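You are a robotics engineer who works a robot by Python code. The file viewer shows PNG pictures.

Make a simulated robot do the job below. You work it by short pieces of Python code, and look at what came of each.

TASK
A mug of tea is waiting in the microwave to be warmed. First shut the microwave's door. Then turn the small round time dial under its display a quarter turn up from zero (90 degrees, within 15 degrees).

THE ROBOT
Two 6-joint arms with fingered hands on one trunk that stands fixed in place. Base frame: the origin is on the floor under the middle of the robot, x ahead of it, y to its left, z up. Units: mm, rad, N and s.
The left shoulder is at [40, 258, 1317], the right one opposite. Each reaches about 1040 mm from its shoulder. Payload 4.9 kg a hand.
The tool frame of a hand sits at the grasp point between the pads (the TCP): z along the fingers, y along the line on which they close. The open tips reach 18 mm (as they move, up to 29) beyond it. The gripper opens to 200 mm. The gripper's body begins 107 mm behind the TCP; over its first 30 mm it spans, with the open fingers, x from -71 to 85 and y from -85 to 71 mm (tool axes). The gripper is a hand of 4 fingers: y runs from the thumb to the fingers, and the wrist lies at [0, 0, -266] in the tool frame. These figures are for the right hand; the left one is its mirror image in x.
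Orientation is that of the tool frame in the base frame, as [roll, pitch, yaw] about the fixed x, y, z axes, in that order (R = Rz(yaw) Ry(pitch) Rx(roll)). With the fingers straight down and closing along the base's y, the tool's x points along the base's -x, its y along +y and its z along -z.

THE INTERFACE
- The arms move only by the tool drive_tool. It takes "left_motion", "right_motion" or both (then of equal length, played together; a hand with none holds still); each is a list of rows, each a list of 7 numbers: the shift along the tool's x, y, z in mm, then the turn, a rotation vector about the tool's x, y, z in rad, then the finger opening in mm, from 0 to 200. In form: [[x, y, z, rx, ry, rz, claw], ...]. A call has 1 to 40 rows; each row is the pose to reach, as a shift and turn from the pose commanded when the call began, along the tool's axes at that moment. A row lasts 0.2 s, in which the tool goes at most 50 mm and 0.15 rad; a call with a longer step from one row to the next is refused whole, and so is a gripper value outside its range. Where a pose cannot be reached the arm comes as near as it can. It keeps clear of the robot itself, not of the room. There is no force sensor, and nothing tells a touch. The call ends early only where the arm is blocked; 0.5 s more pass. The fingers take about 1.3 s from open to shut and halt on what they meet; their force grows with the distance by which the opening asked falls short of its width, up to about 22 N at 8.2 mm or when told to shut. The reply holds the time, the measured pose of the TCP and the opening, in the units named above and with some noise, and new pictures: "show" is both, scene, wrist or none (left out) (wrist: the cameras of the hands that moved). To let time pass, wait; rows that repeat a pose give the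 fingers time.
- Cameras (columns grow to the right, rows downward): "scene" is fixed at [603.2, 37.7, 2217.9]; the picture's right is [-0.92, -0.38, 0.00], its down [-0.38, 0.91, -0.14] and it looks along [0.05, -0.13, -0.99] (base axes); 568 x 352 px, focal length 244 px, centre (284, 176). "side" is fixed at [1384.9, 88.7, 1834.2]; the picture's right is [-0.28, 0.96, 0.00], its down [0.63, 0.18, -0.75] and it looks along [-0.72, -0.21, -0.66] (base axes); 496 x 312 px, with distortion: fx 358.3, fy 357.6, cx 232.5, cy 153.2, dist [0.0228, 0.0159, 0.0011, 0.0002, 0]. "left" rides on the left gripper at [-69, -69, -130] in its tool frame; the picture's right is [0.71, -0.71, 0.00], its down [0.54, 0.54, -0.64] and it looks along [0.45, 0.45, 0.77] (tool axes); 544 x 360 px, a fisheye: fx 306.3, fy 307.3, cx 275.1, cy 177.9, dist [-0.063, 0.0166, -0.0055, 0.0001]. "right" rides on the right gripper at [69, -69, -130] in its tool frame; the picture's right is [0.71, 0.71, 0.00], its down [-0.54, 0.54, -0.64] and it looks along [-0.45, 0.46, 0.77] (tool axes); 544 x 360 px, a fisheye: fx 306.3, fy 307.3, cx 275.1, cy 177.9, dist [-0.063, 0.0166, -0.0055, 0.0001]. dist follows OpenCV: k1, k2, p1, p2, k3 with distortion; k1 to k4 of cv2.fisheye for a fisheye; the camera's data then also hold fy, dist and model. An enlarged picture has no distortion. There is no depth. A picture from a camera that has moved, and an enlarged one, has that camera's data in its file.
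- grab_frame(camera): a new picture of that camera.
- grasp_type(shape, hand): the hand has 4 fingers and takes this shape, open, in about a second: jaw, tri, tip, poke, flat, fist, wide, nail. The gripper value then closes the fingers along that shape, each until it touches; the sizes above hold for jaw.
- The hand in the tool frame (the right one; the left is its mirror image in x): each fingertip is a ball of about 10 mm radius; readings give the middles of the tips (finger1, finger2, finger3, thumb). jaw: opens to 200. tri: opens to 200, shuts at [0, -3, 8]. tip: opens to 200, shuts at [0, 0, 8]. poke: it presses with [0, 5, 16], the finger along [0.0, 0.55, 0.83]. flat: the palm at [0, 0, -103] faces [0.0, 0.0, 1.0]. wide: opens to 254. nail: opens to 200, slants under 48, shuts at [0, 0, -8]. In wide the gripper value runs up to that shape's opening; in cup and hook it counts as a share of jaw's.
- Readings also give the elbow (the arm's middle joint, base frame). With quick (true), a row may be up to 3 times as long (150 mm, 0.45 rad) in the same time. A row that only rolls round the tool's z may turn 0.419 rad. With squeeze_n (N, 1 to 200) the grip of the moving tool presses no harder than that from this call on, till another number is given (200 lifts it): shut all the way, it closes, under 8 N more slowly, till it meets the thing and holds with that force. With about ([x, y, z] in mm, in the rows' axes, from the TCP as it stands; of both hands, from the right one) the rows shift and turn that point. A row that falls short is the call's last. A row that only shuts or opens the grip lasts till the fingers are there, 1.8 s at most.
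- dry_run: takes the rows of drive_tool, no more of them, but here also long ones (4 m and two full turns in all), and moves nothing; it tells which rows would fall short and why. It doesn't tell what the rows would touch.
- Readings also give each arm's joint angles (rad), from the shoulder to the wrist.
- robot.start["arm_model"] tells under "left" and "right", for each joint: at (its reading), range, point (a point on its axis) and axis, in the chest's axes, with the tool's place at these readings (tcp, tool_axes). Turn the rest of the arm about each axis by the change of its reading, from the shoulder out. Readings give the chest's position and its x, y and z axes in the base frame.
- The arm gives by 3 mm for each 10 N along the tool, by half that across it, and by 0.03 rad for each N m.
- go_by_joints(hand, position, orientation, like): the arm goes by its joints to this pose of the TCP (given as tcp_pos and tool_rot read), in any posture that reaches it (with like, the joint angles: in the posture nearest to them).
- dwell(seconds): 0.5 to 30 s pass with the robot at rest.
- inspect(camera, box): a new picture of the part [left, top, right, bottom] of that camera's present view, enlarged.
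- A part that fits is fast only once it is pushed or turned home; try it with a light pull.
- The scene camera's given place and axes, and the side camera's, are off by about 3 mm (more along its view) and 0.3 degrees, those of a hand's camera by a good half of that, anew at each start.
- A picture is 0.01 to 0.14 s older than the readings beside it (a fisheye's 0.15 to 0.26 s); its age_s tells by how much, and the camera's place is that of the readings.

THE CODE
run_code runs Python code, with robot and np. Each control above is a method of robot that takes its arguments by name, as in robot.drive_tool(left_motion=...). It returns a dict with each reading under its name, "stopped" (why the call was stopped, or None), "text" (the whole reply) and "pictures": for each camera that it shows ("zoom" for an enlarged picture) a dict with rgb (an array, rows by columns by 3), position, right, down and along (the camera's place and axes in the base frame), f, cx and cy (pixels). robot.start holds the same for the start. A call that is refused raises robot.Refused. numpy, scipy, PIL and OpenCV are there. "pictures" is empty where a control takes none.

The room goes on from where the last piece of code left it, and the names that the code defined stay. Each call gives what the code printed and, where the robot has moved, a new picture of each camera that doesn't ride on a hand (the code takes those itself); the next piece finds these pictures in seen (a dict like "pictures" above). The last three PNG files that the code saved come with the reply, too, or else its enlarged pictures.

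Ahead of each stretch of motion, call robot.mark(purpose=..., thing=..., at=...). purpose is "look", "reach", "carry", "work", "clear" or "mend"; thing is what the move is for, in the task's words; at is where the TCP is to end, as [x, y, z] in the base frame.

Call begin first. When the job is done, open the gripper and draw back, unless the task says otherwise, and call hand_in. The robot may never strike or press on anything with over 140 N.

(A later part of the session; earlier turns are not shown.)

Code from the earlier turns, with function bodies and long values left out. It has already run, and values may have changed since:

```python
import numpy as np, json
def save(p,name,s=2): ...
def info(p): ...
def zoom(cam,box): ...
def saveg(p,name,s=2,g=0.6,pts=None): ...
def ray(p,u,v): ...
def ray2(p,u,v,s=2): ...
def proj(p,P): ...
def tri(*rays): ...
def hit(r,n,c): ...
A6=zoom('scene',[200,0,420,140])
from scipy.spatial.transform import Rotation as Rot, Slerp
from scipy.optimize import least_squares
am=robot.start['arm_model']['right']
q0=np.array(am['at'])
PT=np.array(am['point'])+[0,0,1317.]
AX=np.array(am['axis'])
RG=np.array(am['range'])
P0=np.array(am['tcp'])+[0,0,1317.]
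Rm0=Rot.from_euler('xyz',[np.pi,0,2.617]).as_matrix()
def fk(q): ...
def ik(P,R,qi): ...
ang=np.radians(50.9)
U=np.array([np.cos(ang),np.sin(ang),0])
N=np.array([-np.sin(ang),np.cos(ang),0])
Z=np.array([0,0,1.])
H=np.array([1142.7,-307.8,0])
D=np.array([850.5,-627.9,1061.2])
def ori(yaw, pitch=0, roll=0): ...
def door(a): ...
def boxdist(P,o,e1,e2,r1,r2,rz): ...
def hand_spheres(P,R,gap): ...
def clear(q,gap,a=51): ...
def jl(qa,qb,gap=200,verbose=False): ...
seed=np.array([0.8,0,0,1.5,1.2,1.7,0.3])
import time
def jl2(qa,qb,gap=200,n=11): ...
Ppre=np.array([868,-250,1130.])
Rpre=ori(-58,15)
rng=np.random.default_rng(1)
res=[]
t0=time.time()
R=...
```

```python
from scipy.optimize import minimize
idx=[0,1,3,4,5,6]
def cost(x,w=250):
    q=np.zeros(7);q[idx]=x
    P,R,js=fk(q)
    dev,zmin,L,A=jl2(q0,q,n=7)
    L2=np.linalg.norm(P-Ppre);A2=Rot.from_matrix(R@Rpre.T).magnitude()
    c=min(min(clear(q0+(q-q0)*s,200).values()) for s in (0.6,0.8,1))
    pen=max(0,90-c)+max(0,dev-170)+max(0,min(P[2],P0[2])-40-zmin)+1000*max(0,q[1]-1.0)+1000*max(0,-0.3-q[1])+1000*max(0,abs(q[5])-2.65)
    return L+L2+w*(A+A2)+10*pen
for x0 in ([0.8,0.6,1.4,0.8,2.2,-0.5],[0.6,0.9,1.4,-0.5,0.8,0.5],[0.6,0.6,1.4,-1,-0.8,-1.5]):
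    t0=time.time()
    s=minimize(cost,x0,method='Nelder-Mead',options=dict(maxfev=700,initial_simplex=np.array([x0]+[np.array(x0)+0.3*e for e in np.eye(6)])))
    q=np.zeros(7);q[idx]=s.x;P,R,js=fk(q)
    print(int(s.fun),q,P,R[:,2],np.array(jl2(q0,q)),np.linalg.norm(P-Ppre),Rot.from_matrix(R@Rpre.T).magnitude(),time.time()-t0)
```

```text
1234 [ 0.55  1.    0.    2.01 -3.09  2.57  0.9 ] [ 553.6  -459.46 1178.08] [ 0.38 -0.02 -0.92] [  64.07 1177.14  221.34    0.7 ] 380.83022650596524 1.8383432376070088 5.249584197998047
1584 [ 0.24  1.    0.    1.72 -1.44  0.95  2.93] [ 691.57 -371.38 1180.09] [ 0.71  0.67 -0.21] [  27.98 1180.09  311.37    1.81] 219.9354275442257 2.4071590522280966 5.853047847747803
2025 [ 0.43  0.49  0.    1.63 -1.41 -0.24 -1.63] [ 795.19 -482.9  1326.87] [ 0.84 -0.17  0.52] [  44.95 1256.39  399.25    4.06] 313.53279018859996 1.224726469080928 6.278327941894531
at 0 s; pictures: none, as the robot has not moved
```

```python
seedB=np.array([1.0,-0.2,0,1.0,-0.95,-1.6,-2.1])
out=[]
for P in [(868,-250,1130),(850,-240,1250),(820,-260,1300),(780,-280,1320),(780,-350,1350),(800,-400,1380),(750,-400,1330),(700,-330,1300),(720,-250,1280),(850,-330,1350),(850,-270,1330)]:
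  for yaw,pit in [(-55,15),(-40,15),(-30,0),(-20,10),(-20,-15),(-40,-10),(0,0)]:
    for roll in (0,90):
        R=ori(yaw,pit,roll); sd=seedB.copy(); sd[6]+=np.radians(roll)
        q,e=ik(np.array(P,float),R,sd)
        if e>1 or np.any(q<RG[:,0]-1e-6+0.05*(np.arange(7)!=2)) or np.any(q>RG[:,1]+1e-6): continue
        dev,zmin,L,A=jl2(q0,q); c=min(min(clear(q0+(q-q0)*s,200).values()) for s in np.linspace(0.3,1,8))
        L2=np.linalg.norm(np.array(P)-Ppre);A2=Rot.from_matrix(R@ori(-58,15,roll).T).magnitude()
        out.append((L+L2+200*(A+A2),P,yaw,pit,roll,q,np.array([dev,zmin,L,A,L2,A2,c])))
out.sort(key=lambda x:x[0])
for o in out[:40]: print(int(o[0]),*o[1:])
```

```text
1416 (868, -250, 1130) -20 -15 90 [ 0.46 -0.19  0.    1.33 -1.78 -0.45 -0.63] [ 157.78 1130.    636.25    3.06    0.      0.84  -43.7 ]
1502 (868, -250, 1130) -30 0 90 [ 0.54 -0.29  0.    1.35 -1.17 -0.78 -1.15] [ 178.13 1130.    664.45    3.64    0.      0.55  -46.7 ]
1534 (868, -250, 1130) -40 -10 90 [ 0.63 -0.31  0.    1.1  -1.65 -0.96 -0.6 ] [ 252.56 1130.    764.95    3.31    0.      0.54  -59.76]
1586 (850, -240, 1250) -20 -15 90 [ 0.51 -0.26  0.    1.56 -1.15 -0.47 -1.36] [  89.86 1243.08  552.49    3.72  121.75    0.84  -14.38]
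1649 (868, -250, 1130) -20 -15 0 [ 0.46 -0.19  0.    1.33 -1.78 -0.45 -2.2 ] [ 157.78 1130.    636.23    4.23    0.      0.84  -43.7 ]
1657 (868, -250, 1130) -20 10 90 [ 0.54 -0.23  0.    1.51 -0.54 -0.86 -1.64] [ 191.82 1130.    713.25    4.05    0.      0.67  -39.68]
1678 (868, -250, 1130) -40 15 90 [ 0.72 -0.33  0.    1.24 -0.89 -1.22 -1.13] [ 268.89 1130.    810.57    4.03    0.      0.31  -62.92]
1695 (820, -260, 1300) -20 -15 90 [ 0.5  -0.25  0.    1.72 -0.82 -0.55 -1.67] [  78.77 1246.06  538.04    4.06  176.93    0.84   25.09]
1721 (868, -250, 1130) -30 0 0 [ 0.54 -0.29  0.    1.35 -1.17 -0.78 -2.72] [ 178.16 1130.    664.48    4.73    0.      0.55  -46.71]
1725 (850, -270, 1330) -40 -10 90 [ 0.76 -0.34  0.    1.41 -1.25 -0.95 -1.21] [ 162.67 1268.26  626.31    3.95  201.8     0.54   29.38]
1746 (850, -270, 1330) -20 -15 90 [ 0.62 -0.2   0.    1.63 -0.77 -0.59 -1.65] [  99.29 1260.54  571.05    4.03  201.8     0.84   42.7 ]
1748 (868, -250, 1130) 0 0 90 [ 0.44 -0.02  0.    1.57  0.11 -0.5  -2.23] [ 174.24 1130.    720.62    4.1     0.      1.04  -17.36]
1755 (868, -250, 1130) -40 -10 0 [ 0.63 -0.31  0.    1.1  -1.65 -0.96 -2.17] [ 252.57 1130.    764.96    4.41    0.      0.54  -59.76]
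1762 (850, -330, 1350) -40 -10 90 [ 0.78 -0.22  0.    1.47 -1.06 -0.96 -1.31] [ 146.15 1271.47  605.47    4.08  234.79    0.54   58.33]
1773 (780, -280, 1320) -20 -15 90 [ 0.45 -0.24  0.    1.88 -0.63 -0.62 -1.83] [  79.22 1242.04  539.96    4.27  211.53    0.84   47.59]
1789 (780, -350, 1350) -40 -10 90 [ 0.62 -0.23  0.    1.75 -0.94 -0.97 -1.5 ] [ 103.94 1258.97  555.69    4.35  257.18    0.54   72.85]
1804 (850, -330, 1350) -20 -15 90 [ 0.65 -0.04  0.    1.66 -0.54 -0.65 -1.7 ] [ 111.21 1265.89  584.96    4.08  234.79    0.84   57.17]
1807 (868, -250, 1130) -55 15 90 [ 0.92 -0.34  0.    0.89 -0.97 -1.52 -0.71] [ 364.46 1130.    991.8     4.03    0.      0.05  -68.32]
1815 (850, -240, 1250) -20 -15 0 [ 0.51 -0.26  0.    1.56 -1.15 -0.47 -2.93] [  89.88 1243.09  552.51    4.87  121.75    0.84  -14.38]
1835 (850, -270, 1330) -30 0 90 [ 0.76 -0.3   0.    1.57 -0.72 -1.04 -1.59] [ 173.32 1268.45  667.13    4.28  201.8     0.55   50.64]
1836 (750, -400, 1330) -40 -10 90 [ 0.53 -0.09  0.    1.87 -0.77 -1.   -1.51] [ 111.58 1255.87  573.12    4.4   276.45    0.54   55.73]
1844 (750, -400, 1330) -20 -15 90 [ 0.4   0.23  0.    1.99 -0.29 -0.79 -1.62] [ 124.07 1254.96  569.63    4.15  276.45    0.84   54.98]
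1847 (780, -350, 1350) -20 -15 90 [ 0.51  0.02  0.    1.91 -0.38 -0.76 -1.77] [ 104.8  1256.77  572.37    4.25  257.18    0.84   77.45]
1856 (700, -330, 1300) -20 -15 90 [ 0.25 -0.09  0.    2.14 -0.44 -0.7  -1.83] [ 105.08 1224.76  561.2     4.38  252.04    0.84   45.96]
1863 (850, -240, 1250) -20 10 90 [ 0.66 -0.29  0.    1.64 -0.4  -1.11 -1.76] [ 200.43 1250.    733.02    4.38  121.75    0.67  -10.  ]
1872 (800, -400, 1380) -40 -10 90 [ 0.72 -0.07  0.    1.69 -0.75 -1.03 -1.5 ] [ 121.75 1268.72  596.37    4.35  299.37    0.54  104.52]
1882 (868, -250, 1130) -40 15 0 [ 0.72 -0.33  0.    1.24 -0.89 -1.22 -2.7 ] [ 268.92 1130.    810.62    5.04    0.      0.31  -62.93]
1901 (700, -330, 1300) 0 0 90 [ 0.32  0.47  0.    2.22  0.48 -1.11 -1.71] [ 156.14 1255.76  633.24    4.04  252.04    1.04   77.26]
1903 (850, -330, 1350) -30 0 90 [ 0.79 -0.16  0.    1.6  -0.52 -1.1  -1.63] [ 178.42 1273.47  686.98    4.36  234.79    0.55   79.97]
1906 (800, -400, 1380) -20 -15 90 [ 0.6   0.18  0.    1.83 -0.24 -0.8  -1.71] [ 120.41 1266.37  602.32    4.19  299.37    0.84  104.96]
1911 (850, -240, 1250) 0 0 90 [ 0.55 -0.05  0.    1.74  0.17 -0.83 -2.15] [ 178.84 1250.    730.17    4.25  121.75    1.04  -11.25]
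1938 (700, -330, 1300) -30 0 90 [ 0.4  -0.32  0.    2.12 -0.51 -1.09 -1.87] [ 134.48 1239.83  637.14    4.69  252.04    0.55   45.48]
1940 (780, -350, 1350) -30 0 90 [ 0.66 -0.14  0.    1.86 -0.4  -1.2  -1.72] [ 156.83 1263.45  664.61    4.54  257.18    0.55   72.82]
1944 (850, -270, 1330) -40 -10 0 [ 0.76 -0.34  0.    1.41 -1.25 -0.95 -2.78] [ 162.7  1268.26  626.34    5.04  201.8     0.54   29.38]
1947 (750, -400, 1330) 0 0 90 [ 0.45  0.66  0.    2.02  0.63 -0.99 -1.73] [ 178.55 1269.62  669.02    3.97  276.45    1.04   51.16]
1955 (720, -250, 1280) 0 0 90 [ 0.34 -0.05  0.    2.18  0.28 -1.11 -2.09] [ 149.98 1247.87  663.68    4.36  210.72    1.04   31.93]
1961 (750, -400, 1330) -30 0 90 [ 0.57  0.04  0.    1.97 -0.23 -1.26 -1.66] [ 163.24 1261.37  673.26    4.51  276.45    0.55   50.27]
1961 (820, -260, 1300) -20 10 90 [ 0.69 -0.27  0.    1.76 -0.28 -1.26 -1.81] [ 200.32 1265.64  740.71    4.55  176.93    0.67   20.01]
1976 (820, -260, 1300) 0 0 90 [ 0.57  0.01  0.    1.86  0.27 -1.   -2.09] [ 179.64 1265.09  728.46    4.31  176.93    1.04   20.42]
1980 (850, -330, 1350) -40 -10 0 [ 0.78 -0.22  0.    1.47 -1.06 -0.96 -2.88] [ 146.18 1271.47  605.51    5.16  234.79    0.54   58.33]
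at 0 s; pictures: none, as the robot has not moved
```

```python
def pushpose(a,r,z,yaw,pit,roll,off=0):
    e,n=door(a);R=ori(yaw,pit,roll)
    tips=np.array([[10,0,8],[0,10,8],[-10,0,8],[0,-10,8.]])@R.T
    d=10-(tips@n).min()
    return H+e*r+n*(d+off)+Z*z,R
print('push start options')
for r in (250,270,290):
  for z in (1100,1140,1165):
    for yaw,pit in [(-50,10),(-55,10),(-60,10),(-55,20),(-50,20),(-45,25)]:
        P,R=pushpose(51,r,z,yaw,pit,90,25); sd=seedB.copy(); sd[6]+=1.57
        q,e=ik(P,R,sd)
        P2,R2=pushpose(51,r,z,yaw,pit,90,0);q2,e2=ik(P2,R2,q)
        P3,R3=pushpose(0,r,z,-39.1,8,90,0);q3,e3=ik(P3,R3,q)
        c=clear(q2,0)
        if e<1 and q[1]>-0.37 and c['handle']>0: print(r,z,yaw,pit,q,int(c['handle']),q3,round(e3,1))
```

```text
push start options
250 1100 -50 10 [ 0.88 -0.3   0.    0.82 -1.12 -1.32 -0.68] 3 [ 0.99  0.09  0.    0.66 -0.99 -0.75 -0.91] 0.0
250 1100 -55 10 [ 0.99 -0.3   0.    0.63 -1.1  -1.45 -0.51] 11 [ 0.99  0.09  0.    0.66 -0.99 -0.75 -0.91] 0.0
250 1100 -60 10 [ 1.25 -0.29  0.    0.17 -1.05 -1.57 -0.22] 18 [ 1.49  0.09  0.   -0.32 -1.71 -0.72 -0.11] 0.0
250 1100 -55 20 [ 1.03 -0.29  0.    0.68 -0.86 -1.51 -0.63] 11 [ 0.99  0.09  0.    0.66 -0.99 -0.75 -0.91] 0.0
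250 1100 -50 20 [ 0.93 -0.29  0.    0.86 -0.85 -1.42 -0.8 ] 3 [ 0.99  0.09  0.    0.66 -0.99 -0.75 -0.91] 0.0
250 1140 -50 10 [ 0.9  -0.31  0.    0.89 -1.07 -1.35 -0.76] 8 [ 1.    0.1   0.    0.74 -0.86 -0.79 -1.04] 0.0
250 1140 -55 10 [ 1.   -0.31  0.    0.71 -1.07 -1.47 -0.6 ] 15 [ 1.    0.1   0.    0.74 -0.86 -0.79 -1.04] 0.0
250 1140 -60 10 [ 1.16 -0.3   0.    0.43 -1.03 -1.59 -0.4 ] 22 [ 1.    0.1   0.    0.74 -0.86 -0.79 -1.04] 0.0
250 1140 -55 20 [ 1.05 -0.3   0.    0.74 -0.82 -1.55 -0.69] 16 [ 1.    0.1   0.    0.74 -0.86 -0.79 -1.04] 0.0
250 1140 -50 20 [ 0.96 -0.3   0.    0.9  -0.81 -1.46 -0.85] 9 [ 1.    0.1   0.    0.74 -0.86 -0.79 -1.04] 0.0
250 1140 -45 25 [ 0.93 -0.28  0.    1.01 -0.65 -1.46 -1.02] 2 [ 1.    0.1   0.    0.74 -0.86 -0.79 -1.04] 0.0
250 1165 -50 10 [ 0.92 -0.31  0.    0.92 -1.05 -1.36 -0.8 ] 8 [ 1.01  0.1   0.    0.78 -0.8  -0.82 -1.1 ] 0.0
250 1165 -55 10 [ 1.02 -0.31  0.    0.75 -1.05 -1.48 -0.65] 15 [ 1.01  0.1   0.    0.78 -0.8  -0.82 -1.1 ] 0.0
250 1165 -60 10 [ 1.15 -0.31  0.    0.5  -1.01 -1.6  -0.46] 22 [ 1.01  0.1   0.    0.78 -0.8  -0.82 -1.1 ] 0.0
250 1165 -55 20 [ 1.08 -0.3   0.    0.76 -0.8  -1.58 -0.73] 18 [ 1.01  0.1   0.    0.78 -0.8  -0.82 -1.1 ] 0.0
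250 1165 -50 20 [ 0.99 -0.3   0.    0.92 -0.78 -1.49 -0.88] 11 [ 1.01  0.1   0.    0.78 -0.8  -0.82 -1.1 ] 0.0
250 1165 -45 25 [ 0.96 -0.28  0.    1.03 -0.62 -1.5  -1.04] 9 [ 1.01  0.1   0.    0.78 -0.8  -0.82 -1.1 ] 0.0
270 1100 -60 10 [ 1.01 -0.32  0.    0.6  -1.08 -1.58 -0.42] 6 [ 0.93  0.12  0.    0.76 -0.9  -0.75 -0.99] 0.0
270 1100 -55 20 [ 0.93 -0.31  0.    0.85 -0.86 -1.53 -0.7 ] 1 [ 0.93  0.12  0.    0.76 -0.9  -0.75 -0.99] 0.0
270 1140 -55 10 [ 0.91 -0.33  0.    0.87 -1.08 -1.46 -0.68] 4 [ 0.94  0.12  0.    0.83 -0.79 -0.8  -1.1 ] 0.0
270 1140 -60 10 [ 1.01 -0.32  0.    0.69 -1.05 -1.59 -0.51] 10 [ 0.94  0.12  0.    0.83 -0.79 -0.8  -1.1 ] 0.0
270 1140 -55 20 [ 0.96 -0.32  0.    0.89 -0.83 -1.57 -0.76] 5 [ 0.94  0.12  0.    0.83 -0.79 -0.8  -1.1 ] 0.0
270 1165 -55 10 [ 0.93 -0.33  0.    0.9  -1.06 -1.48 -0.72] 4 [ 0.96  0.12  0.    0.87 -0.73 -0.83 -1.16] 0.0
270 1165 -60 10 [ 1.03 -0.33  0.    0.72 -1.03 -1.6  -0.56] 10 [ 0.96  0.12  0.    0.87 -0.73 -0.83 -1.16] 0.0
270 1165 -55 20 [ 0.99 -0.32  0.    0.91 -0.8  -1.6  -0.79] 7 [ 0.96  0.12  0.    0.87 -0.73 -0.83 -1.16] 0.0
270 1165 -50 20 [ 0.92 -0.32  0.    1.04 -0.79 -1.51 -0.93] 1 [ 0.96  0.12  0.    0.87 -0.73 -0.83 -1.16] 0.0
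270 1165 -45 25 [ 0.9  -0.3   0.    1.14 -0.62 -1.52 -1.08] 2 [ 0.96  0.12  0.    0.87 -0.73 -0.83 -1.16] 0.0
290 1165 -45 25 [ 0.84 -0.32  0.    1.24 -0.63 -1.54 -1.12] 0 [ 0.92  0.15  0.    0.94 -0.66 -0.84 -1.21] 0.0
at 0 s; pictures: none, as the robot has not moved
```

```python
Ppre,Rpre=pushpose(51,260,1165,-55,15,90,25); print(Ppre)
def qof(x):
    q,e=ik(np.array(x[:3]),ori(x[3],x[4],90),np.array([0.8,-0.2,0,1.4,-1.0,-1.0,-1.3])); return q,e
out=[]
for P in [(850,-270,1380),(850,-330,1390),(800,-330,1380),(800,-270,1370),(750,-300,1360),(720,-260,1330),(860,-240,1380),(800,-230,1360),(680,-280,1320),(650,-250,1280)]:
  for yaw,pit in [(-40,-10),(-30,-10),(-20,-10),(-30,5),(-20,5),(-10,-10),(-10,5),(-45,-20),(0,-10)]:
        q,e=qof([*P,yaw,pit])
        if e>1 or q[1]<-0.35 or q[5]>-0.5: continue
        dev,zmin,L,A=jl2(q0,q); c=min(min(clear(q0+(q-q0)*s,200).values()) for s in np.linspace(0.3,1,12))
        L2=np.linalg.norm(np.array(P)-Ppre);A2=Rot.from_matrix(ori(yaw,pit,90)@Rpre.T).magnitude()
        if c>75 and dev<180 and zmin>P0[2]-42: out.append((L+L2+200*(A+A2),P,yaw,pit,q,np.array([dev,zmin,L,A,L2,A2,c])))
out.sort(key=lambda x:x[0])
for o in out[:20]: print(int(o[0]),*o[1:])
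print(jl(q0,out[0][4],verbose=True))
```

```text
[ 882.78 -260.46 1165.  ]
1780 (800, -330, 1380) -40 -10 [ 0.72 -0.26  0.    1.66 -0.97 -0.99 -1.49] [ 115.47 1264.37  573.46    4.32  240.65    0.51  102.16]
1790 (850, -270, 1380) -30 -10 [ 0.77 -0.29  0.    1.56 -0.89 -0.86 -1.55] [ 136.98 1267.94  618.42    4.16  217.69    0.61   85.58]
1794 (850, -330, 1390) -40 -10 [ 0.84 -0.22  0.    1.46 -0.99 -0.99 -1.38] [ 151.21 1275.08  623.61    4.16  237.77    0.51   94.8 ]
1794 (860, -240, 1380) -30 -10 [ 0.8  -0.35  0.    1.49 -0.99 -0.86 -1.49] [ 150.14 1268.9   639.56    4.07  217.17    0.61   75.31]
1829 (850, -330, 1390) -30 -10 [ 0.79 -0.15  0.    1.59 -0.69 -0.9  -1.6 ] [ 137.12 1271.89  623.78    4.22  237.77    0.61  103.16]
1832 (800, -330, 1380) -30 -10 [ 0.67 -0.18  0.    1.78 -0.64 -0.93 -1.7 ] [ 114.97 1262.42  594.61    4.37  240.65    0.61  104.05]
1847 (860, -240, 1380) -20 -10 [ 0.75 -0.28  0.    1.6  -0.63 -0.78 -1.76] [ 139.02 1267.18  643.43    4.19  217.17    0.75   88.93]
1851 (850, -270, 1380) -20 -10 [ 0.73 -0.21  0.    1.66 -0.53 -0.81 -1.8 ] [ 135.17 1267.04  636.21    4.24  217.69    0.75   96.67]
1853 (800, -270, 1370) -20 -10 [ 0.61 -0.26  0.    1.84 -0.48 -0.84 -1.9 ] [ 113.39 1257.48  606.04    4.39  221.29    0.75   92.69]
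1888 (800, -330, 1380) -20 -10 [ 0.64 -0.06  0.    1.86 -0.29 -0.92 -1.84] [ 127.74 1263.33  627.24    4.36  240.65    0.75  110.73]
1889 (850, -330, 1390) -20 -10 [ 0.75 -0.05  0.    1.68 -0.34 -0.86 -1.8 ] [ 143.64 1271.8   651.47    4.26  237.77    0.75  106.9 ]
1890 (750, -300, 1360) -20 -10 [ 0.5  -0.21  0.    2.02 -0.35 -0.9  -1.95] [ 108.86 1250.97  604.03    4.49  239.21    0.75   96.69]
1904 (680, -280, 1320) 0 -10 [ 0.25  0.16  0.    2.28  0.26 -0.92 -1.97] [ 114.23 1244.35  596.56    4.21  255.98    1.05   78.71]
1905 (800, -230, 1360) -10 -10 [ 0.57 -0.26  0.    1.88 -0.21 -0.8  -2.09] [ 121.62 1256.09  634.64    4.39  214.02    0.89   82.79]
1915 (800, -270, 1370) -10 -10 [ 0.59 -0.12  0.    1.9  -0.1  -0.87 -2.03] [ 130.88 1260.37  644.58    4.36  221.29    0.89   94.04]
1918 (750, -300, 1360) -10 -10 [ 0.48 -0.02  0.    2.06  0.01 -0.95 -1.98] [ 123.06 1254.88  627.57    4.36  239.21    0.89   94.23]
1925 (850, -270, 1380) -10 -10 [ 0.71 -0.1   0.    1.72 -0.14 -0.8  -1.99] [ 149.46 1268.98  675.12    4.27  217.69    0.89  101.04]
1926 (750, -300, 1360) 0 -10 [ 0.47  0.2   0.    2.07  0.33 -0.93 -1.98] [ 132.75 1259.73  639.      4.19  239.21    1.05   92.53]
1927 (860, -240, 1380) -10 -10 [ 0.73 -0.17  0.    1.67 -0.23 -0.77 -1.99] [ 150.59 1268.69  679.5     4.26  217.17    0.89   96.66]
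1929 (800, -330, 1380) -10 -10 [ 0.61  0.1   0.    1.9   0.06 -0.91 -1.93] [ 140.87 1266.21  655.56    4.28  240.65    0.89  113.44]
0.0 [ 428.9 -488.3 1280.8] [ 0.  0. -1.] [  36.9 -563.  1534.6] {'door': 291, 'handle': 328, 'mw': 365, 'panel': 340, 'counter': 377, 'kettle': 367}
0.05 [ 466.7  -480.44 1269.31] [ 0.14  0.11 -0.98] [  38.33 -587.   1496.3 ] {'door': 266, 'handle': 310, 'mw': 340, 'panel': 314, 'counter': 368, 'kettle': 358}
0.1 [ 505.16 -468.27 1264.37] [ 0.28  0.23 -0.93] [  42.45 -606.07 1455.69] {'door': 221, 'handle': 269, 'mw': 332, 'panel': 307, 'counter': 336, 'kettle': 355}
0.15 [ 543.07 -453.46 1266.54] [ 0.41  0.34 -0.85] [  49.31 -619.93 1413.53] {'door': 193, 'handle': 245, 'mw': 314, 'panel': 289, 'counter': 323, 'kettle': 321}
0.2 [ 579.33 -437.77 1275.78] [ 0.53  0.44 -0.73] [  58.87 -628.37 1370.57] {'door': 188, 'handle': 241, 'mw': 278, 'panel': 252, 'counter': 330, 'kettle': 305}
0.25 [ 612.98 -422.89 1291.4 ] [ 0.63  0.52 -0.58] [  71.01 -631.26 1327.58] {'door': 202, 'handle': 249, 'mw': 259, 'panel': 234, 'counter': 325, 'kettle': 309}
0.3 [ 643.32 -410.31 1312.19] [ 0.71  0.58 -0.41] [  85.55 -628.57 1285.33] {'door': 174, 'handle': 212, 'mw': 254, 'panel': 231, 'counter': 317, 'kettle': 319}
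0.35 [ 669.91 -401.14 1336.53] [ 0.77  0.6  -0.23] [ 102.2  -620.32 1244.55] {'door': 131, 'handle': 175, 'mw': 263, 'panel': 242, 'counter': 324, 'kettle': 305}
0.4 [ 692.64 -396.03 1362.52] [ 0.8   0.59 -0.04] [ 120.63 -606.65 1205.95] {'door': 110, 'handle': 161, 'mw': 274, 'panel': 250, 'counter': 344, 'kettle': 298}
0.45 [ 711.67 -395.13 1388.15] [0.82 0.55 0.14] [ 140.43 -587.76 1170.17] {'door': 121, 'handle': 173, 'mw': 262, 'panel': 243, 'counter': 372, 'kettle': 297}
0.5 [ 727.41 -398.03 1411.52] [0.83 0.48 0.3 ] [ 161.14 -563.94 1137.8 ] {'door': 150, 'handle': 201, 'mw': 250, 'panel': 235, 'counter': 369, 'kettle': 299}
0.55 [ 740.43 -403.81 1430.94] [0.82 0.37 0.44] [ 182.26 -535.53 1109.35] {'door': 179, 'handle': 226, 'mw': 245, 'panel': 234, 'counter': 353, 'kettle': 302}
0.6 [ 751.41 -411.15 1445.14] [0.8  0.25 0.54] [ 203.25 -502.97 1085.24] {'door': 171, 'handle': 224, 'mw': 243, 'panel': 234, 'counter': 341, 'kettle': 306}
0.65 [ 760.96 -418.37 1453.3 ] [0.78 0.11 0.61] [ 223.55 -466.74 1065.8 ] {'door': 158, 'handle': 211, 'mw': 242, 'panel': 232, 'counter': 336, 'kettle': 311}
0.7 [ 769.6  -423.66 1455.18] [ 0.76 -0.04  0.65] [ 242.62 -427.38 1051.27] {'door': 144, 'handle': 197, 'mw': 237, 'panel': 226, 'counter': 336, 'kettle': 320}
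0.75 [ 777.65 -425.17 1451.04] [ 0.75 -0.18  0.64] [ 259.88 -385.49 1041.78] {'door': 130, 'handle': 182, 'mw': 230, 'panel': 218, 'counter': 342, 'kettle': 335}
0.8 [ 785.14 -421.21 1441.69] [ 0.74 -0.32  0.6 ] [ 274.82 -341.69 1037.36] {'door': 116, 'handle': 168, 'mw': 223, 'panel': 209, 'counter': 353, 'kettle': 340}
0.85 [ 791.8  -410.39 1428.33] [ 0.73 -0.44  0.52] [ 286.93 -296.64 1037.96] {'door': 106, 'handle': 156, 'mw': 220, 'panel': 204, 'counter': 370, 'kettle': 339}
0.9 [ 797.08 -391.78 1412.48] [ 0.73 -0.53  0.42] [ 295.75 -251.01 1043.39] {'door': 102, 'handle': 149, 'mw': 225, 'panel': 208, 'counter': 392, 'kettle': 347}
0.95 [ 800.15 -364.93 1395.8 ] [ 0.74 -0.6   0.31] [ 300.9  -205.49 1053.39] {'door': 103, 'handle': 148, 'mw': 242, 'panel': 225, 'counter': 398, 'kettle': 368}
1.0 [ 800. -330. 1380.] [ 0.75 -0.63  0.17] [ 302.04 -160.76 1067.64] {'door': 105, 'handle': 151, 'mw': 267, 'panel': 254, 'counter': 387, 'kettle': 400}
{'dev': 115, 'clear': 102, 'zmin': 1264, 'L': 577}
at 0 s; pictures: none, as the robot has not moved
```

```python
Psw=np.array([800,-330,1380.]);Rsw=ori(-40,-10,90);qsw=out[0][4]
def bez(C,t):
    C=[np.array(c,float) for c in C]
    while len(C)>1: C=[a+(b-a)*t for a,b in zip(C[:-1],C[1:])]
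    return C[0]
def ease(t): return t*t*(3-2*t)*0.6+0.4*t
def rows_of(path,Pc,Rc):
    return [[*map(float,Rc.T@(P-Pc)),*map(float,Rot.from_matrix(Rc.T@R).as_rotvec()),float(g)] for P,R,g in path]
def check(path,q,Pc,Rc,a=51,lag=1,g0=None):
    Pp,Rp=Pc,Rc
    for i,(P,R,g) in enumerate(path):
        q,e=ik(P,R,q); gg=path[i-lag][2] if i>=lag else (g if g0 is None else g0)
        aa=a[i] if hasattr(a,'__len__') else a
        print(i,P,int(g),'step',round(np.linalg.norm(P-Pp),1),round(Rot.from_matrix(R@Rp.T).magnitude(),3),q,round(e,1),{k:int(v) for k,v in clear(q,gg,aa).items() if v<90});Pp,Rp=P,R
    return q
n=11
app=[]
for i in range(1,n+1):
    t=ease(i/n); P=bez([Psw,[865,-280,1375],[880,-250,1280],Ppre],t)
    app.append((P,ori(-40-15*min(1,t*1.3),-10+25*t,90),max(0,200-30*i)))
check(app,qsw,Psw,Rsw,g0=200)
robot.mark(purpose='reach',thing="microwave's door",at=[float(v) for v in Ppre])
r=robot.go_by_joints(hand='right',position=Psw.tolist(),orientation=Rot.from_matrix(Rsw).as_euler('xyz').tolist(),like=qsw.tolist())
print(r['text'])
```

```text
0 [ 809.44 -322.6  1378.57] 170 step 12.1 0.028 [ 0.75 -0.28  0.    1.61 -0.99 -1.02 -1.45] 0.0 {}
1 [ 822.11 -312.22 1374.04] 140 step 17.0 0.041 [ 0.8  -0.3   0.    1.53 -1.03 -1.08 -1.39] 0.0 {}
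2 [ 835.86 -300.29 1364.55] 110 step 20.5 0.052 [ 0.84 -0.32  0.    1.44 -1.06 -1.14 -1.31] 0.0 {}
3 [ 848.91 -288.21 1348.88] 80 step 23.7 0.059 [ 0.89 -0.33  0.    1.33 -1.07 -1.22 -1.22] 0.0 {}
4 [ 860.07 -277.27 1326.87] 50 step 27.0 0.064 [ 0.93 -0.34  0.    1.22 -1.08 -1.31 -1.11] 0.0 {'door': 88}
5 [ 868.73 -268.47 1299.48] 20 step 30.1 0.065 [ 0.97 -0.34  0.    1.11 -1.06 -1.39 -1.  ] 0.0 {'door': 74}
6 [ 874.87 -262.41 1268.6 ] 0 step 32.1 0.064 [ 1.   -0.34  0.    1.   -1.04 -1.47 -0.9 ] 0.0 {'door': 59, 'handle': 87}
7 [ 878.81 -259.19 1236.83] 0 step 32.2 0.057 [ 1.03 -0.34  0.    0.91 -1.   -1.52 -0.8 ] 0.0 {'door': 43, 'handle': 67}
8 [ 881.09 -258.39 1207.06] 0 step 29.9 0.041 [ 1.02 -0.33  0.    0.88 -0.97 -1.53 -0.77] 0.0 {'door': 30, 'handle': 48}
9 [ 882.26 -259.19 1182.21] 0 step 24.9 0.033 [ 1.01 -0.32  0.    0.85 -0.94 -1.53 -0.75] 0.0 {'door': 26, 'handle': 35}
10 [ 882.78 -260.46 1165.  ] 0 step 17.3 0.022 [ 1.   -0.32  0.    0.84 -0.93 -1.53 -0.73] 0.0 {'door': 24, 'handle': 31}
Traceback (most recent call last):
  File "code13", line 23, in <module>
    r=robot.go_by_joints(hand='right',position=Psw.tolist(),orientation=Rot.from_matrix(Rsw).as_euler('xyz').tolist(),like=qsw.tolist())
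Refused: it found no way there; nothing moved
at 0 s; pictures: scene, side
```

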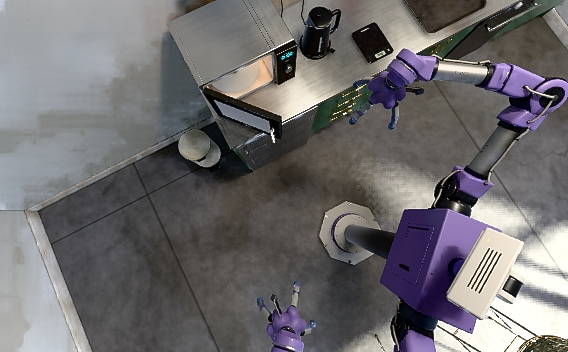

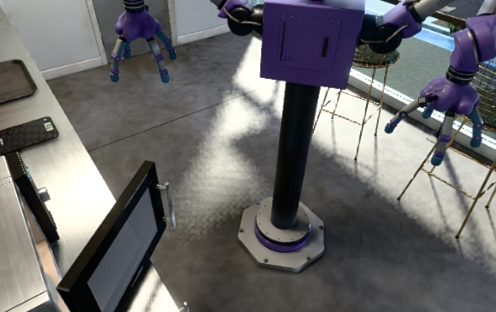

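```python
def dry(path,Pc=P0,Rc=Rm0):
    try:
        r=robot.dry_run(right_motion=rows_of(path,Pc,Rc)); return r
    except robot.Refused as e: print('refused',e)
for nm,P,R in [('sw',Psw,Rsw),('pre',Ppre,Rpre),('end',*pushpose(0,260,1165,-39.1,8,90)),('dial',D,ori(-39.1,0,90)),('dial0',D,ori(-39.1,0,0))]:
    r=dry([(P,R,200)]); print(nm,r and r['text']); 
print(r.keys())
```

```text
sw right hand would fall short: row 1 (row 1: joint 2 at its end (1 is at the shoulder); short by 348.0 mm and 1.518 rad; another posture of the arm reaches the last pose)
right fingertips at the last pose, as now bent (base frame): [[767.0, -403.0, 1305.0], [866.0, -285.0, 1305.0], [845.0, -267.0, 1457.0], [746.0, -386.0, 1458.0]]
pre right hand would fall short: row 1 (row 1: joint 2 at its end (1 is at the shoulder); short by 444.0 mm and 1.152 rad; another posture of the arm reaches the last pose)
right fingertips at the last pose, as now bent (base frame): [[813.0, -295.0, 1088.0], [939.0, -206.0, 1088.0], [962.0, -239.0, 1237.0], [835.0, -328.0, 1238.0]]
end right hand would fall short: row 1 (row 1: joint 2 at its end (1 is at the shoulder); short by 425.0 mm and 1.187 rad; another posture of the arm reaches the last pose)
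right fingertips at the last pose, as now bent (base frame): [[913.0, -556.0, 1087.0], [1010.0, -436.0, 1087.0], [1027.0, -450.0, 1240.0], [930.0, -570.0, 1241.0]]
dial right hand would fall short: row 1 (row 1: joint 2 at its end (1 is at the shoulder); short by 228.0 mm and 0.768 rad; another posture of the arm reaches the last pose)
right fingertips at the last pose, as now bent (base frame): [[808.0, -693.0, 984.0], [905.0, -573.0, 984.0], [905.0, -573.0, 1138.0], [808.0, -693.0, 1139.0]]
dial0 right hand would fall short: row 1 (row 1: joint 2 at its end (1 is at the shoulder); short by 407.0 mm and 2.042 rad; another posture of the arm reaches the last pose)
right fingertips at the last pose, as now bent (base frame): [[808.0, -693.0, 1138.0], [808.0, -693.0, 984.0], [905.0, -573.0, 984.0], [906.0, -573.0, 1139.0]]
dict_keys(['stopped', 'text', 'right hand would fall short', 'right fingertips at the last pose, as now bent (base frame)', 'pictures'])
at 0 s; pictures: scene, side
```

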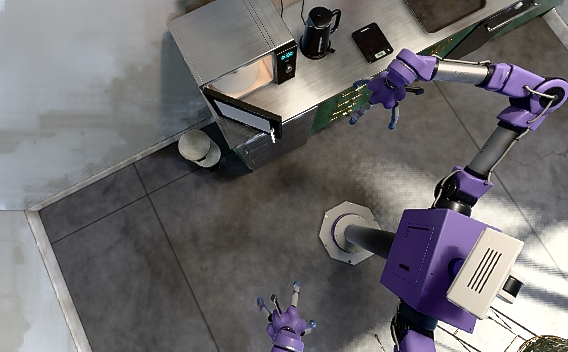

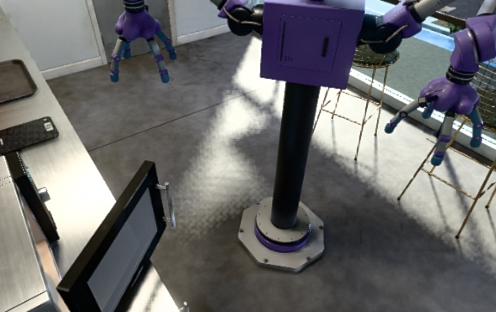

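```python
def qof(P,yaw,pit,roll):
    sd=np.array([0.7,-0.1,0,1.6,-0.8,-1.0,-1.4+np.radians(roll-90)])
    return ik(np.array(P,float),ori(yaw,pit,roll),sd)
out=[]
for P in [(850,-270,1380),(850,-330,1390),(800,-330,1380),(800,-400,1400),(750,-380,1380),(700,-350,1360),(700,-420,1380),(650,-350,1340),(780,-300,1430)]:
  for yaw,pit in [(-40,-10),(-30,-10),(-20,-10),(-30,5),(-20,5),(-10,-10),(0,-10)]:
     for roll in (90,135,180):
        q,e=qof(P,yaw,pit,roll)
        if e>1 or q[1]<-0.3 or q[5]>-0.5: continue
        dev,zmin,L,A=jl2(q0,q); c=min(min(clear(q0+(q-q0)*s,200).values()) for s in np.linspace(0.3,1,8))
        L2=np.linalg.norm(np.array(P)-Ppre);A2=Rot.from_matrix(ori(yaw,pit,90)@Rpre.T).magnitude()
        if c>75 and dev<180 and zmin>P0[2]-42: out.append((L+L2+200*(A+A2),P,yaw,pit,roll,q,np.array([dev,zmin,L,A,L2,A2,c])))
out.sort(key=lambda x:x[0])
for o in out[:25]: print(int(o[0]),*o[1:])
path=[(*fk(q0+(qsw-q0)*s)[:2],200) for s in np.linspace(0,1,39)[1:]]
print(dry(path)['text'])
```

```text
1640 (650, -350, 1340) 0 -10 180 [ 0.15  0.88  0.    2.34  0.21 -0.88  0.35] [ 120.98 1245.35  537.88    2.94  304.68    1.05  116.45]
1662 (700, -420, 1380) 0 -10 180 [ 0.29  1.03  0.    2.13  0.35 -0.73  0.3 ] [ 150.68 1264.08  554.91    2.87  324.17    1.05  112.56]
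1698 (650, -350, 1340) 0 -10 135 [ 0.15  0.88  0.    2.34  0.21 -0.88 -0.44] [ 120.98 1245.35  537.87    3.23  304.68    1.05   91.69]
1713 (850, -330, 1390) -40 -10 135 [ 0.84 -0.22  0.    1.46 -0.99 -0.99 -0.59] [ 151.2  1275.08  623.59    3.75  237.77    0.51   81.99]
1719 (700, -420, 1380) 0 -10 135 [ 0.29  1.03  0.    2.13  0.35 -0.73 -0.49] [ 150.68 1264.08  554.91    3.16  324.17    1.05  115.21]
1721 (700, -350, 1360) 0 -10 180 [ 0.35  0.59  0.    2.2   0.37 -0.9  -0.06] [ 126.91 1258.07  589.23    3.2   281.87    1.05   99.86]
1727 (750, -380, 1380) -40 -10 180 [ 0.63 -0.16  0.    1.87 -0.76 -1.05 -0.03] [ 104.62 1259.19  587.7     3.79  279.55    0.51  102.51]
1731 (800, -400, 1400) -40 -10 180 [ 0.76 -0.07  0.    1.69 -0.72 -1.05  0.04] [ 123.35 1270.78  607.27    3.69  285.57    0.51   80.52]
1746 (850, -330, 1390) -30 -10 135 [ 0.79 -0.15  0.    1.59 -0.69 -0.9  -0.82] [ 137.11 1271.89  623.75    3.81  237.77    0.61   81.52]
1747 (700, -420, 1380) -10 -10 180 [ 0.38  0.72  0.    2.17  0.27 -1.    0.15] [ 151.36 1262.21  603.54    3.2   324.17    0.89  108.54]
1747 (800, -330, 1380) -20 -10 180 [ 0.64 -0.06  0.    1.86 -0.29 -0.92 -0.27] [ 127.72 1263.33  627.2     3.65  240.65    0.75   79.92]
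1760 (650, -350, 1340) -10 -10 180 [ 0.24  0.42  0.    2.36  0.12 -1.07 -0.  ] [ 125.63 1244.21  599.01    3.39  304.68    0.89  105.23]
1768 (850, -270, 1380) -20 -10 135 [ 0.73 -0.21  0.    1.66 -0.53 -0.81 -1.01] [ 135.16 1267.04  636.18    3.83  217.69    0.75   75.79]
1769 (750, -380, 1380) -30 -10 180 [ 0.58 -0.04  0.    1.96 -0.43 -1.04 -0.15] [ 118.45 1259.07  615.61    3.75  279.55    0.61  102.79]
1772 (700, -350, 1360) -10 -10 180 [ 0.39  0.29  0.    2.21  0.15 -1.05 -0.16] [ 126.5  1253.88  615.13    3.48  281.87    0.89   93.33]
1773 (750, -380, 1380) 0 -10 180 [ 0.48  0.56  0.    2.02  0.47 -0.85 -0.21] [ 145.29 1267.9   630.57    3.27  279.55    1.05  102.9 ]
1774 (800, -400, 1400) -30 -10 180 [ 0.71  0.03  0.    1.79 -0.41 -1.01 -0.1 ] [ 131.23 1269.8   632.22    3.67  285.57    0.61   87.53]
1780 (800, -330, 1380) -40 -10 90 [ 0.72 -0.26  0.    1.66 -0.97 -0.99 -1.49] [ 115.47 1264.37  573.46    4.32  240.65    0.51  102.39]
1782 (780, -300, 1430) -30 -10 180 [ 0.73 -0.29  0.    1.82 -0.65 -1.   -0.22] [ 111.98 1262.65  611.1     3.81  286.97    0.61  114.89]
1784 (750, -380, 1380) -10 -10 180 [ 0.51  0.35  0.    2.04  0.2  -0.99 -0.18] [ 139.81 1264.23  635.54    3.45  279.55    0.89  102.79]
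1787 (750, -380, 1380) -40 -10 135 [ 0.63 -0.16  0.    1.87 -0.76 -1.05 -0.82] [ 104.62 1259.19  587.71    4.09  279.55    0.51   90.06]
1788 (750, -380, 1380) -20 -10 180 [ 0.55  0.14  0.    2.02 -0.1  -1.04 -0.19] [ 130.41 1261.09  632.93    3.63  279.55    0.75  102.79]
1788 (800, -400, 1400) -40 -10 135 [ 0.76 -0.07  0.    1.69 -0.72 -1.05 -0.74] [ 123.35 1270.78  607.28    3.97  285.57    0.51  112.59]
1788 (650, -350, 1340) 0 -10 90 [ 0.15  0.88  0.    2.34  0.21 -0.88 -1.23] [ 120.97 1245.35  537.87    3.68  304.68    1.05  116.45]
1789 (800, -330, 1380) -10 -10 180 [ 0.61  0.1   0.    1.9   0.06 -0.91 -0.36] [ 140.85 1266.21  655.52    3.57  240.65    0.89   82.54]
every row is in reach
right fingertips at the last pose, as now bent (base frame): [[767.0, -403.0, 1305.0], [866.0, -285.0, 1305.0], [845.0, -267.0, 1457.0], [746.0, -386.0, 1458.0]]
at 0 s; pictures: scene, side
```

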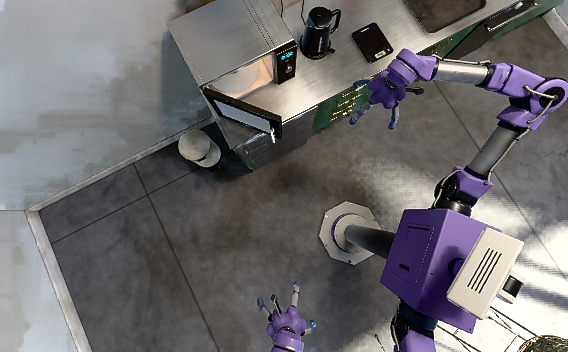

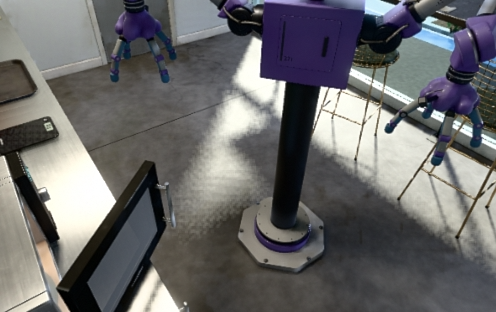

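```python
def plan(roll,maxfev=2500):
    Pp,Rp=pushpose(51,260,1165,-55,15,roll,25)
    qe,e=ik(Pp,Rp,np.array([1,-0.32,0,0.84,-0.93,-1.53,-0.73+np.radians(roll-90)]))
    ss=np.linspace(0,1,15)
    def Q(x,s):
        a=np.zeros(7);b=np.zeros(7);a[idx]=x[:6];b[idx]=x[6:]
        return bez([q0,a,b,qe],s)
    def res(x):
        o=[];Pl,Rl,ql=P0,Rm0,q0
        for s in ss[1:]:
            q=Q(x,s);P,R,_=fk(q)
            o+=list(P-Pl)+list(170*Rot.from_matrix(R@Rl.T).as_rotvec())+list(60*(q-ql))
            c=min(clear(q,0).values()); need=60 if s<0.8 else 24+36*(1-s)/0.2
            o+=[6*max(0,need-c),3000*max(0,-0.33-q[1])]
            Pl,Rl,ql=P,R,q
        return np.array(o)
    x0=np.r_[(q0+(qe-q0)/3)[idx],(q0+(qe-q0)*2/3)[idx]]; x0[2]+=0.5;x0[8]+=0.6
    s=least_squares(res,x0,max_nfev=40)
    return (lambda t:Q(s.x,t)),s.cost,Pp,Rp
plans={}
for roll in (90,180):
    t0=time.time();f,c,Pp,Rp=plan(roll);plans[roll]=(f,Pp,Rp)
    S=np.linspace(0,1,21);F=[fk(f(s)) for s in S]
    print(roll,c,time.time()-t0,'L',sum(np.linalg.norm(a[0]-b[0]) for a,b in zip(F[1:],F)),'A',sum(Rot.from_matrix(a[1]@b[1].T).magnitude() for a,b in zip(F[1:],F)))
    for s,(P,R,js) in zip(S,F): print(round(s,2),P,R[:,2],f(s),js[3],int(min(clear(f(s),0).values())))
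```

```text
90 39452.56453246034 9.494457960128784 L 621.3289051892932 A 3.746631592572884
0.0 [ 428.9 -488.3 1280.8] [ 0.  0. -1.] [ 0.17  2.19  0.    1.88 -1.54  1.88  1.75] [  36.9 -563.  1534.6] 358
0.05 [ 478.02 -489.5  1280.75] [ 0.07  0.09 -0.99] [ 0.05  2.25  0.    1.76 -1.33  1.7   1.7 ] [  61.49 -547.97 1553.29] 320
0.1 [ 528.32 -478.48 1272.84] [ 0.18  0.21 -0.96] [-0.04  2.26  0.    1.69 -1.12  1.49  1.61] [  82.58 -544.95 1554.12] 270
0.15 [ 575.21 -462.17 1262.2 ] [ 0.31  0.34 -0.89] [-0.1   2.23  0.    1.66 -0.91  1.28  1.47] [  96.26 -553.26 1540.69] 221
0.2 [ 616.03 -446.76 1253.68] [ 0.45  0.46 -0.77] [-0.14  2.15  0.    1.66 -0.72  1.06  1.3 ] [ 101.36 -570.22 1514.83] 178
0.25 [ 649.42 -436.82 1249.44] [ 0.59  0.54 -0.6 ] [-0.16  2.04  0.    1.69 -0.53  0.83  1.1 ] [  98.56 -591.7  1477.02] 147
0.3 [ 674.7  -433.91 1248.59] [ 0.73  0.55 -0.41] [-0.15  1.89  0.    1.74 -0.37  0.6   0.88] [  90.06 -612.58 1427.29] 129
0.35 [ 691.96 -435.91 1248.78] [ 0.84  0.5  -0.22] [-0.13  1.72  0.    1.8  -0.21  0.36  0.64] [  79.39 -627.34 1366.31] 118
0.4 [ 702.43 -438.15 1248.56] [ 0.91  0.4  -0.07] [-0.09  1.52  0.    1.87 -0.08  0.13  0.39] [  71.07 -630.84 1296.36] 113
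0.45 [ 708.34 -436.02 1248.77] [0.96 0.28 0.04] [-0.03  1.32  0.    1.94  0.03 -0.09  0.15] [  69.71 -619.17 1221.75] 109
0.5 [ 712.21 -427.48 1251.77] [0.98 0.15 0.1 ] [ 0.04  1.1   0.    2.01  0.12 -0.31 -0.1 ] [  78.86 -590.5  1148.71] 103
0.55 [ 716.22 -413.67 1259.24] [0.99 0.04 0.12] [ 0.12  0.88  0.    2.06  0.17 -0.52 -0.33] [  99.92 -545.54 1084.38] 95
0.6 [ 722.12 -397.35 1270.41] [ 0.99 -0.05  0.12] [ 0.2   0.66  0.    2.09  0.2  -0.72 -0.54] [ 131.57 -487.44 1035.32] 88
0.65 [ 731.64 -380.51 1282.01] [ 0.99 -0.13  0.08] [ 0.3   0.45  0.    2.1   0.2  -0.9  -0.73] [ 170.06 -421.2  1005.87] 83
0.7 [ 746.42 -362.95 1289.78] [ 0.98 -0.19  0.02] [ 0.4   0.26  0.    2.07  0.17 -1.07 -0.88] [ 210.38 -352.75  997.1 ] 76
0.75 [ 767.3  -342.64 1290.16] [ 0.97 -0.25 -0.06] [ 0.5   0.08  0.    2.    0.09 -1.21 -0.99] [ 247.78 -287.81 1006.73] 67
0.8 [ 793.22 -317.9  1281.27] [ 0.94 -0.3  -0.18] [ 0.61 -0.07  0.    1.89 -0.02 -1.33 -1.06] [ 279.13 -231.19 1029.92] 55
0.85 [ 820.92 -290.14 1262.92] [ 0.88 -0.37 -0.3 ] [ 0.71 -0.19  0.    1.73 -0.18 -1.43 -1.07] [ 303.66 -186.3  1060.77] 48
0.9 [ 846.27 -265.54 1236.34] [ 0.79 -0.48 -0.39] [ 0.81 -0.28  0.    1.5  -0.38 -1.49 -1.03] [ 322.74 -155.35 1093.79] 39
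0.95 [ 866.71 -253.32 1203.74] [ 0.67 -0.63 -0.39] [ 0.91 -0.32  0.    1.21 -0.63 -1.53 -0.92] [ 339.09 -139.8  1124.98] 33
1.0 [ 882.78 -260.46 1165.  ] [ 0.55 -0.79 -0.26] [ 1.   -0.32  0.    0.84 -0.93 -1.53 -0.73] [ 355.45 -141.12 1152.3 ] 25
180 37232.11651676713 10.251758813858032 L 643.2679716626113 A 3.7987518351229426
0.0 [ 428.9 -488.3 1280.8] [ 0.  0. -1.] [ 0.17  2.19  0.    1.88 -1.54  1.88  1.75] [  36.9 -563.  1534.6] 358
0.05 [ 479.6  -477.95 1285.41] [ 0.12  0.17 -0.98] [ 0.1   2.18  0.    1.78 -1.31  1.69  1.74] [  50.86 -563.83 1533.19] 315
0.1 [ 528.4  -465.97 1286.71] [ 0.26  0.33 -0.91] [ 0.05  2.14  0.    1.71 -1.11  1.49  1.7 ] [  61.96 -573.07 1518.58] 268
0.15 [ 572.08 -455.25 1285.62] [ 0.39  0.47 -0.79] [ 0.02  2.06  0.    1.68 -0.94  1.29  1.64] [  69.15 -588.19 1491.68] 228
0.2 [ 609.16 -446.87 1282.68] [ 0.52  0.57 -0.63] [ 0.    1.94  0.    1.67 -0.79  1.1   1.55] [  72.52 -605.61 1453.02] 195
0.25 [ 639.41 -440.15 1278.58] [ 0.63  0.63 -0.45] [-0.    1.8   0.    1.69 -0.67  0.91  1.44] [  73.09 -621.1  1403.37] 169
0.3 [ 663.45 -433.5  1274.62] [ 0.72  0.64 -0.26] [ 0.    1.64  0.    1.72 -0.56  0.72  1.32] [  72.67 -630.28 1344.23] 146
0.35 [ 682.35 -425.46 1272.88] [ 0.8   0.6  -0.07] [ 0.02  1.46  0.    1.77 -0.48  0.53  1.2 ] [  73.62 -629.17 1278.31] 129
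0.4 [ 697.2 -415.8 1275.5] [0.85 0.51 0.1 ] [ 0.05  1.27  0.    1.82 -0.42  0.35  1.06] [  78.4  -614.9  1209.56] 116
0.45 [ 708.99 -405.68 1283.69] [0.89 0.4  0.24] [ 0.09  1.07  0.    1.87 -0.38  0.17  0.93] [  89.01 -586.17 1142.95] 110
0.5 [ 718.59 -397.03 1296.72] [0.9  0.25 0.35] [ 0.14  0.87  0.    1.92 -0.36 -0.01  0.81] [ 106.47 -543.6  1083.77] 110
0.55 [ 727.11 -391.22 1311.77] [0.91 0.1  0.41] [ 0.2   0.67  0.    1.95 -0.36 -0.18  0.69] [ 130.45 -489.68 1036.8 ] 109
0.6 [ 736.17 -387.85 1324.76] [ 0.9  -0.06  0.42] [ 0.27  0.47  0.    1.97 -0.37 -0.35  0.59] [ 159.32 -428.34 1005.39] 89
0.65 [ 747.85 -384.33 1331.82] [ 0.9  -0.21  0.39] [ 0.34  0.29  0.    1.97 -0.4  -0.52  0.51] [ 190.59 -364.29  990.86] 74
0.7 [ 763.99 -376.53 1330.62] [ 0.89 -0.33  0.31] [ 0.42  0.12  0.    1.93 -0.44 -0.68  0.45] [ 221.53 -302.27  992.32] 61
0.75 [ 785.28 -360.49 1320.88] [ 0.89 -0.42  0.19] [ 0.51 -0.03  0.    1.87 -0.49 -0.83  0.42] [ 249.96 -246.41 1007.  ] 57
0.8 [ 810.47 -334.6  1303.68] [ 0.88 -0.48  0.05] [ 0.6  -0.16  0.    1.76 -0.56 -0.98  0.42] [ 274.81 -199.85 1031.  ] 53
0.85 [ 836.57 -301.52 1280.01] [ 0.84 -0.53 -0.09] [ 0.69 -0.25  0.    1.61 -0.64 -1.13  0.46] [ 296.29 -164.75 1060.24] 46
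0.9 [ 859.78 -269.2  1249.71] [ 0.78 -0.59 -0.21] [ 0.79 -0.31  0.    1.41 -0.72 -1.27  0.54] [ 315.72 -142.48 1091.31] 46
0.95 [ 876.51 -250.4  1211.62] [ 0.69 -0.67 -0.27] [ 0.89 -0.34  0.    1.16 -0.82 -1.4   0.66] [ 334.94 -134.15 1122.14] 40
1.0 [ 882.78 -260.46 1165.  ] [ 0.55 -0.79 -0.26] [ 1.   -0.32  0.    0.84 -0.93 -1.53  0.84] [ 355.46 -141.12 1152.3 ] 24
at 0 s; pictures: none, as the robot has not moved
```

```python
def resample(f,n):
    S=np.linspace(0,1,201);Qs=[f(s) for s in S];F=[fk(q) for q in Qs]
    d=[max(np.linalg.norm(a[0]-b[0])/38,Rot.from_matrix(a[1]@b[1].T).magnitude()/0.135,np.abs(qa-qb).max()/0.16) for a,b,qa,qb in zip(F[1:],F,Qs[1:],Qs)]
    c=np.r_[0,np.cumsum(d)];tot=c[-1]
    w=np.ones(n);w[0]=0.6;w[-3:]=[0.8,0.6,0.35]
    tt=np.cumsum(w)/w.sum()*tot
    return np.interp(tt,c,S),tot/w.sum()
rng=np.random.default_rng(3)
paths={}
for roll in (90,180):
    f,Pp,Rp=plans[roll]
    S,k=resample(f,35);print(roll,k)
    path=[(*fk(f(s))[:2],max(0,200-25*(i+1))) for i,s in enumerate(S)]
    paths[roll]=path
    rw=np.array(rows_of(path,P0,Rm0));print('max net turn',np.linalg.norm(rw[:,3:6],axis=1).max())
    print('max step',max(Rot.from_matrix(a[1]@b[1].T).magnitude() for a,b in zip(path[1:],path)),max(np.linalg.norm(a[0]-b[0]) for a,b in zip(path[1:],path)))
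    print(dry(path)['text'].split('\n')[0])
    for k in range(8):
        dP=rng.normal(0,2,3);dR=Rot.from_rotvec(rng.normal(0,0.006,3)).as_matrix()
        print('  ',dP,dry([(P+dP,dR@R,g) for P,R,g in path])['text'].split('\n')[0][:250])
```

```text
90 0.9340009724926769
max net turn 1.7147425163226386
max step 0.12608855670373267 35.016538814458784
every row is in reach
   [ 4.08 -5.11  0.84] right hand would fall short: row 23, 24, 25, 26, 27, 28, 29, 30, 31, 32, 33, 34, 35 (row 23: joint 2 at its end (1 is at the shoulder); short by 20.0 mm and 0.087 rad; another posture of the arm reaches the last pose)
   [-4.04 -0.46 -1.73] right hand would fall short: row 14, 15, 16, 17, 18, 19, 23, 24, 25, 26, 27, 28, 29, 30, 31, 32, 33, 34, 35 (row 14: the arm can't take that pose from this posture; short by 7.0 mm and 0.122 rad; another posture of the arm reaches the last pose)
   [-0.56 -1.34 -2.11] every row is in reach
   [ 1.92 -0.4   0.05] right hand would fall short: row 22, 23, 24, 25, 26, 27, 28, 29, 30, 31, 32, 33, 34, 35 (row 22: joint 2 at its end (1 is at the shoulder); short by 4.0 mm and 0.017 rad; another posture of the arm reaches the last pose)
   [-0.37  1.08  3.87] every row is in reach
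   [-1.77 -0.58  1.77] right hand would fall short: row 16, 17 (row 16: the arm can't take that pose from this posture; short by 2.0 mm and 0.087 rad; another posture of the arm reaches the last pose)
   [-5.66  2.04 -1.92] right hand would fall short: row 14, 15, 16, 17, 18, 19, 20, 23, 24, 25, 26, 27, 28, 29, 30, 31, 32, 33, 34, 35 (row 14: the arm can't take that pose from this posture; short by 6.0 mm and 0.122 rad; another posture of the arm reaches the last pose)
   [-0.89 -2.15  0.05] every row is in reach
180 0.8673474528176739
max net turn 2.1148532284516475
max step 0.11708323322067175 32.95388340176282
right hand would fall short: row 29, 30, 31, 32, 33, 34, 35 (row 29: the arm would meet the robot's body; short by 4.0 mm and 0.017 rad; another posture of the arm reaches the last pose)
   [ 0.39  2.22 -0.41] right hand would fall short: row 29, 30, 31, 32, 33, 34, 35 (row 29: the arm would meet the robot's body; short by 8.0 mm and 0.035 rad; another posture of the arm reaches the last pose)
   [-0.43 -1.57  0.46] right hand would fall short: row 30, 31, 32, 33, 34, 35 (row 30: the arm would meet the robot's body; short by 31.0 mm and 0.105 rad; another posture of the arm reaches the last pose)
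   [-3.28  0.12 -1.93] right hand would fall short: row 11, 12, 13, 14, 15, 16, 17, 18, 19, 20, 21, 22, 23, 24, 25, 26, 27, 28, 29, 30, 31, 32, 33, 34, 35 (row 11: the arm can't take that pose from this posture; short by 4.0 mm and 0.052 rad; another posture of the arm rea
   [ 1.42  2.31 -4.32] right hand would fall short: row 19, 20, 21, 22, 23, 24, 25, 26, 27, 28, 29, 30, 31, 32, 33, 34, 35 (row 19: the arm can't take that pose from this posture; short by 9.0 mm and 0.087 rad; another posture of the arm reaches the last pose)
   [ 3.18 -2.38  0.71] right hand would fall short: row 21, 22, 23, 24, 25, 26, 27, 28, 29, 30, 31, 32, 33, 34, 35 (row 21: joint 2 at its end (1 is at the shoulder); short by 3.0 mm and 0.035 rad; another posture of the arm reaches the last pose)
   [-0.74 -3.44  3.36] right hand would fall short: row 30, 31, 32, 33, 34, 35 (row 30: the arm would meet the robot's body; short by 16.0 mm and 0.052 rad; another posture of the arm reaches the last pose)
   [ 0.7  -1.28 -1.6 ] right hand would fall short: row 30, 31, 32, 33, 34, 35 (row 30: the arm would meet the robot's body; short by 31.0 mm and 0.105 rad; another posture of the arm reaches the last pose)
   [-1.19 -0.64  0.45] right hand would fall short: row 12, 13, 14, 15, 16, 17, 18, 19, 20, 21, 22, 23, 24, 25, 26, 27, 28, 29, 30, 31, 32, 33, 34, 35 (row 12: the arm can't take that pose from this posture; short by 10.0 mm and 0.105 rad; another posture of the arm reache
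at 0 s; pictures: scene, side
```

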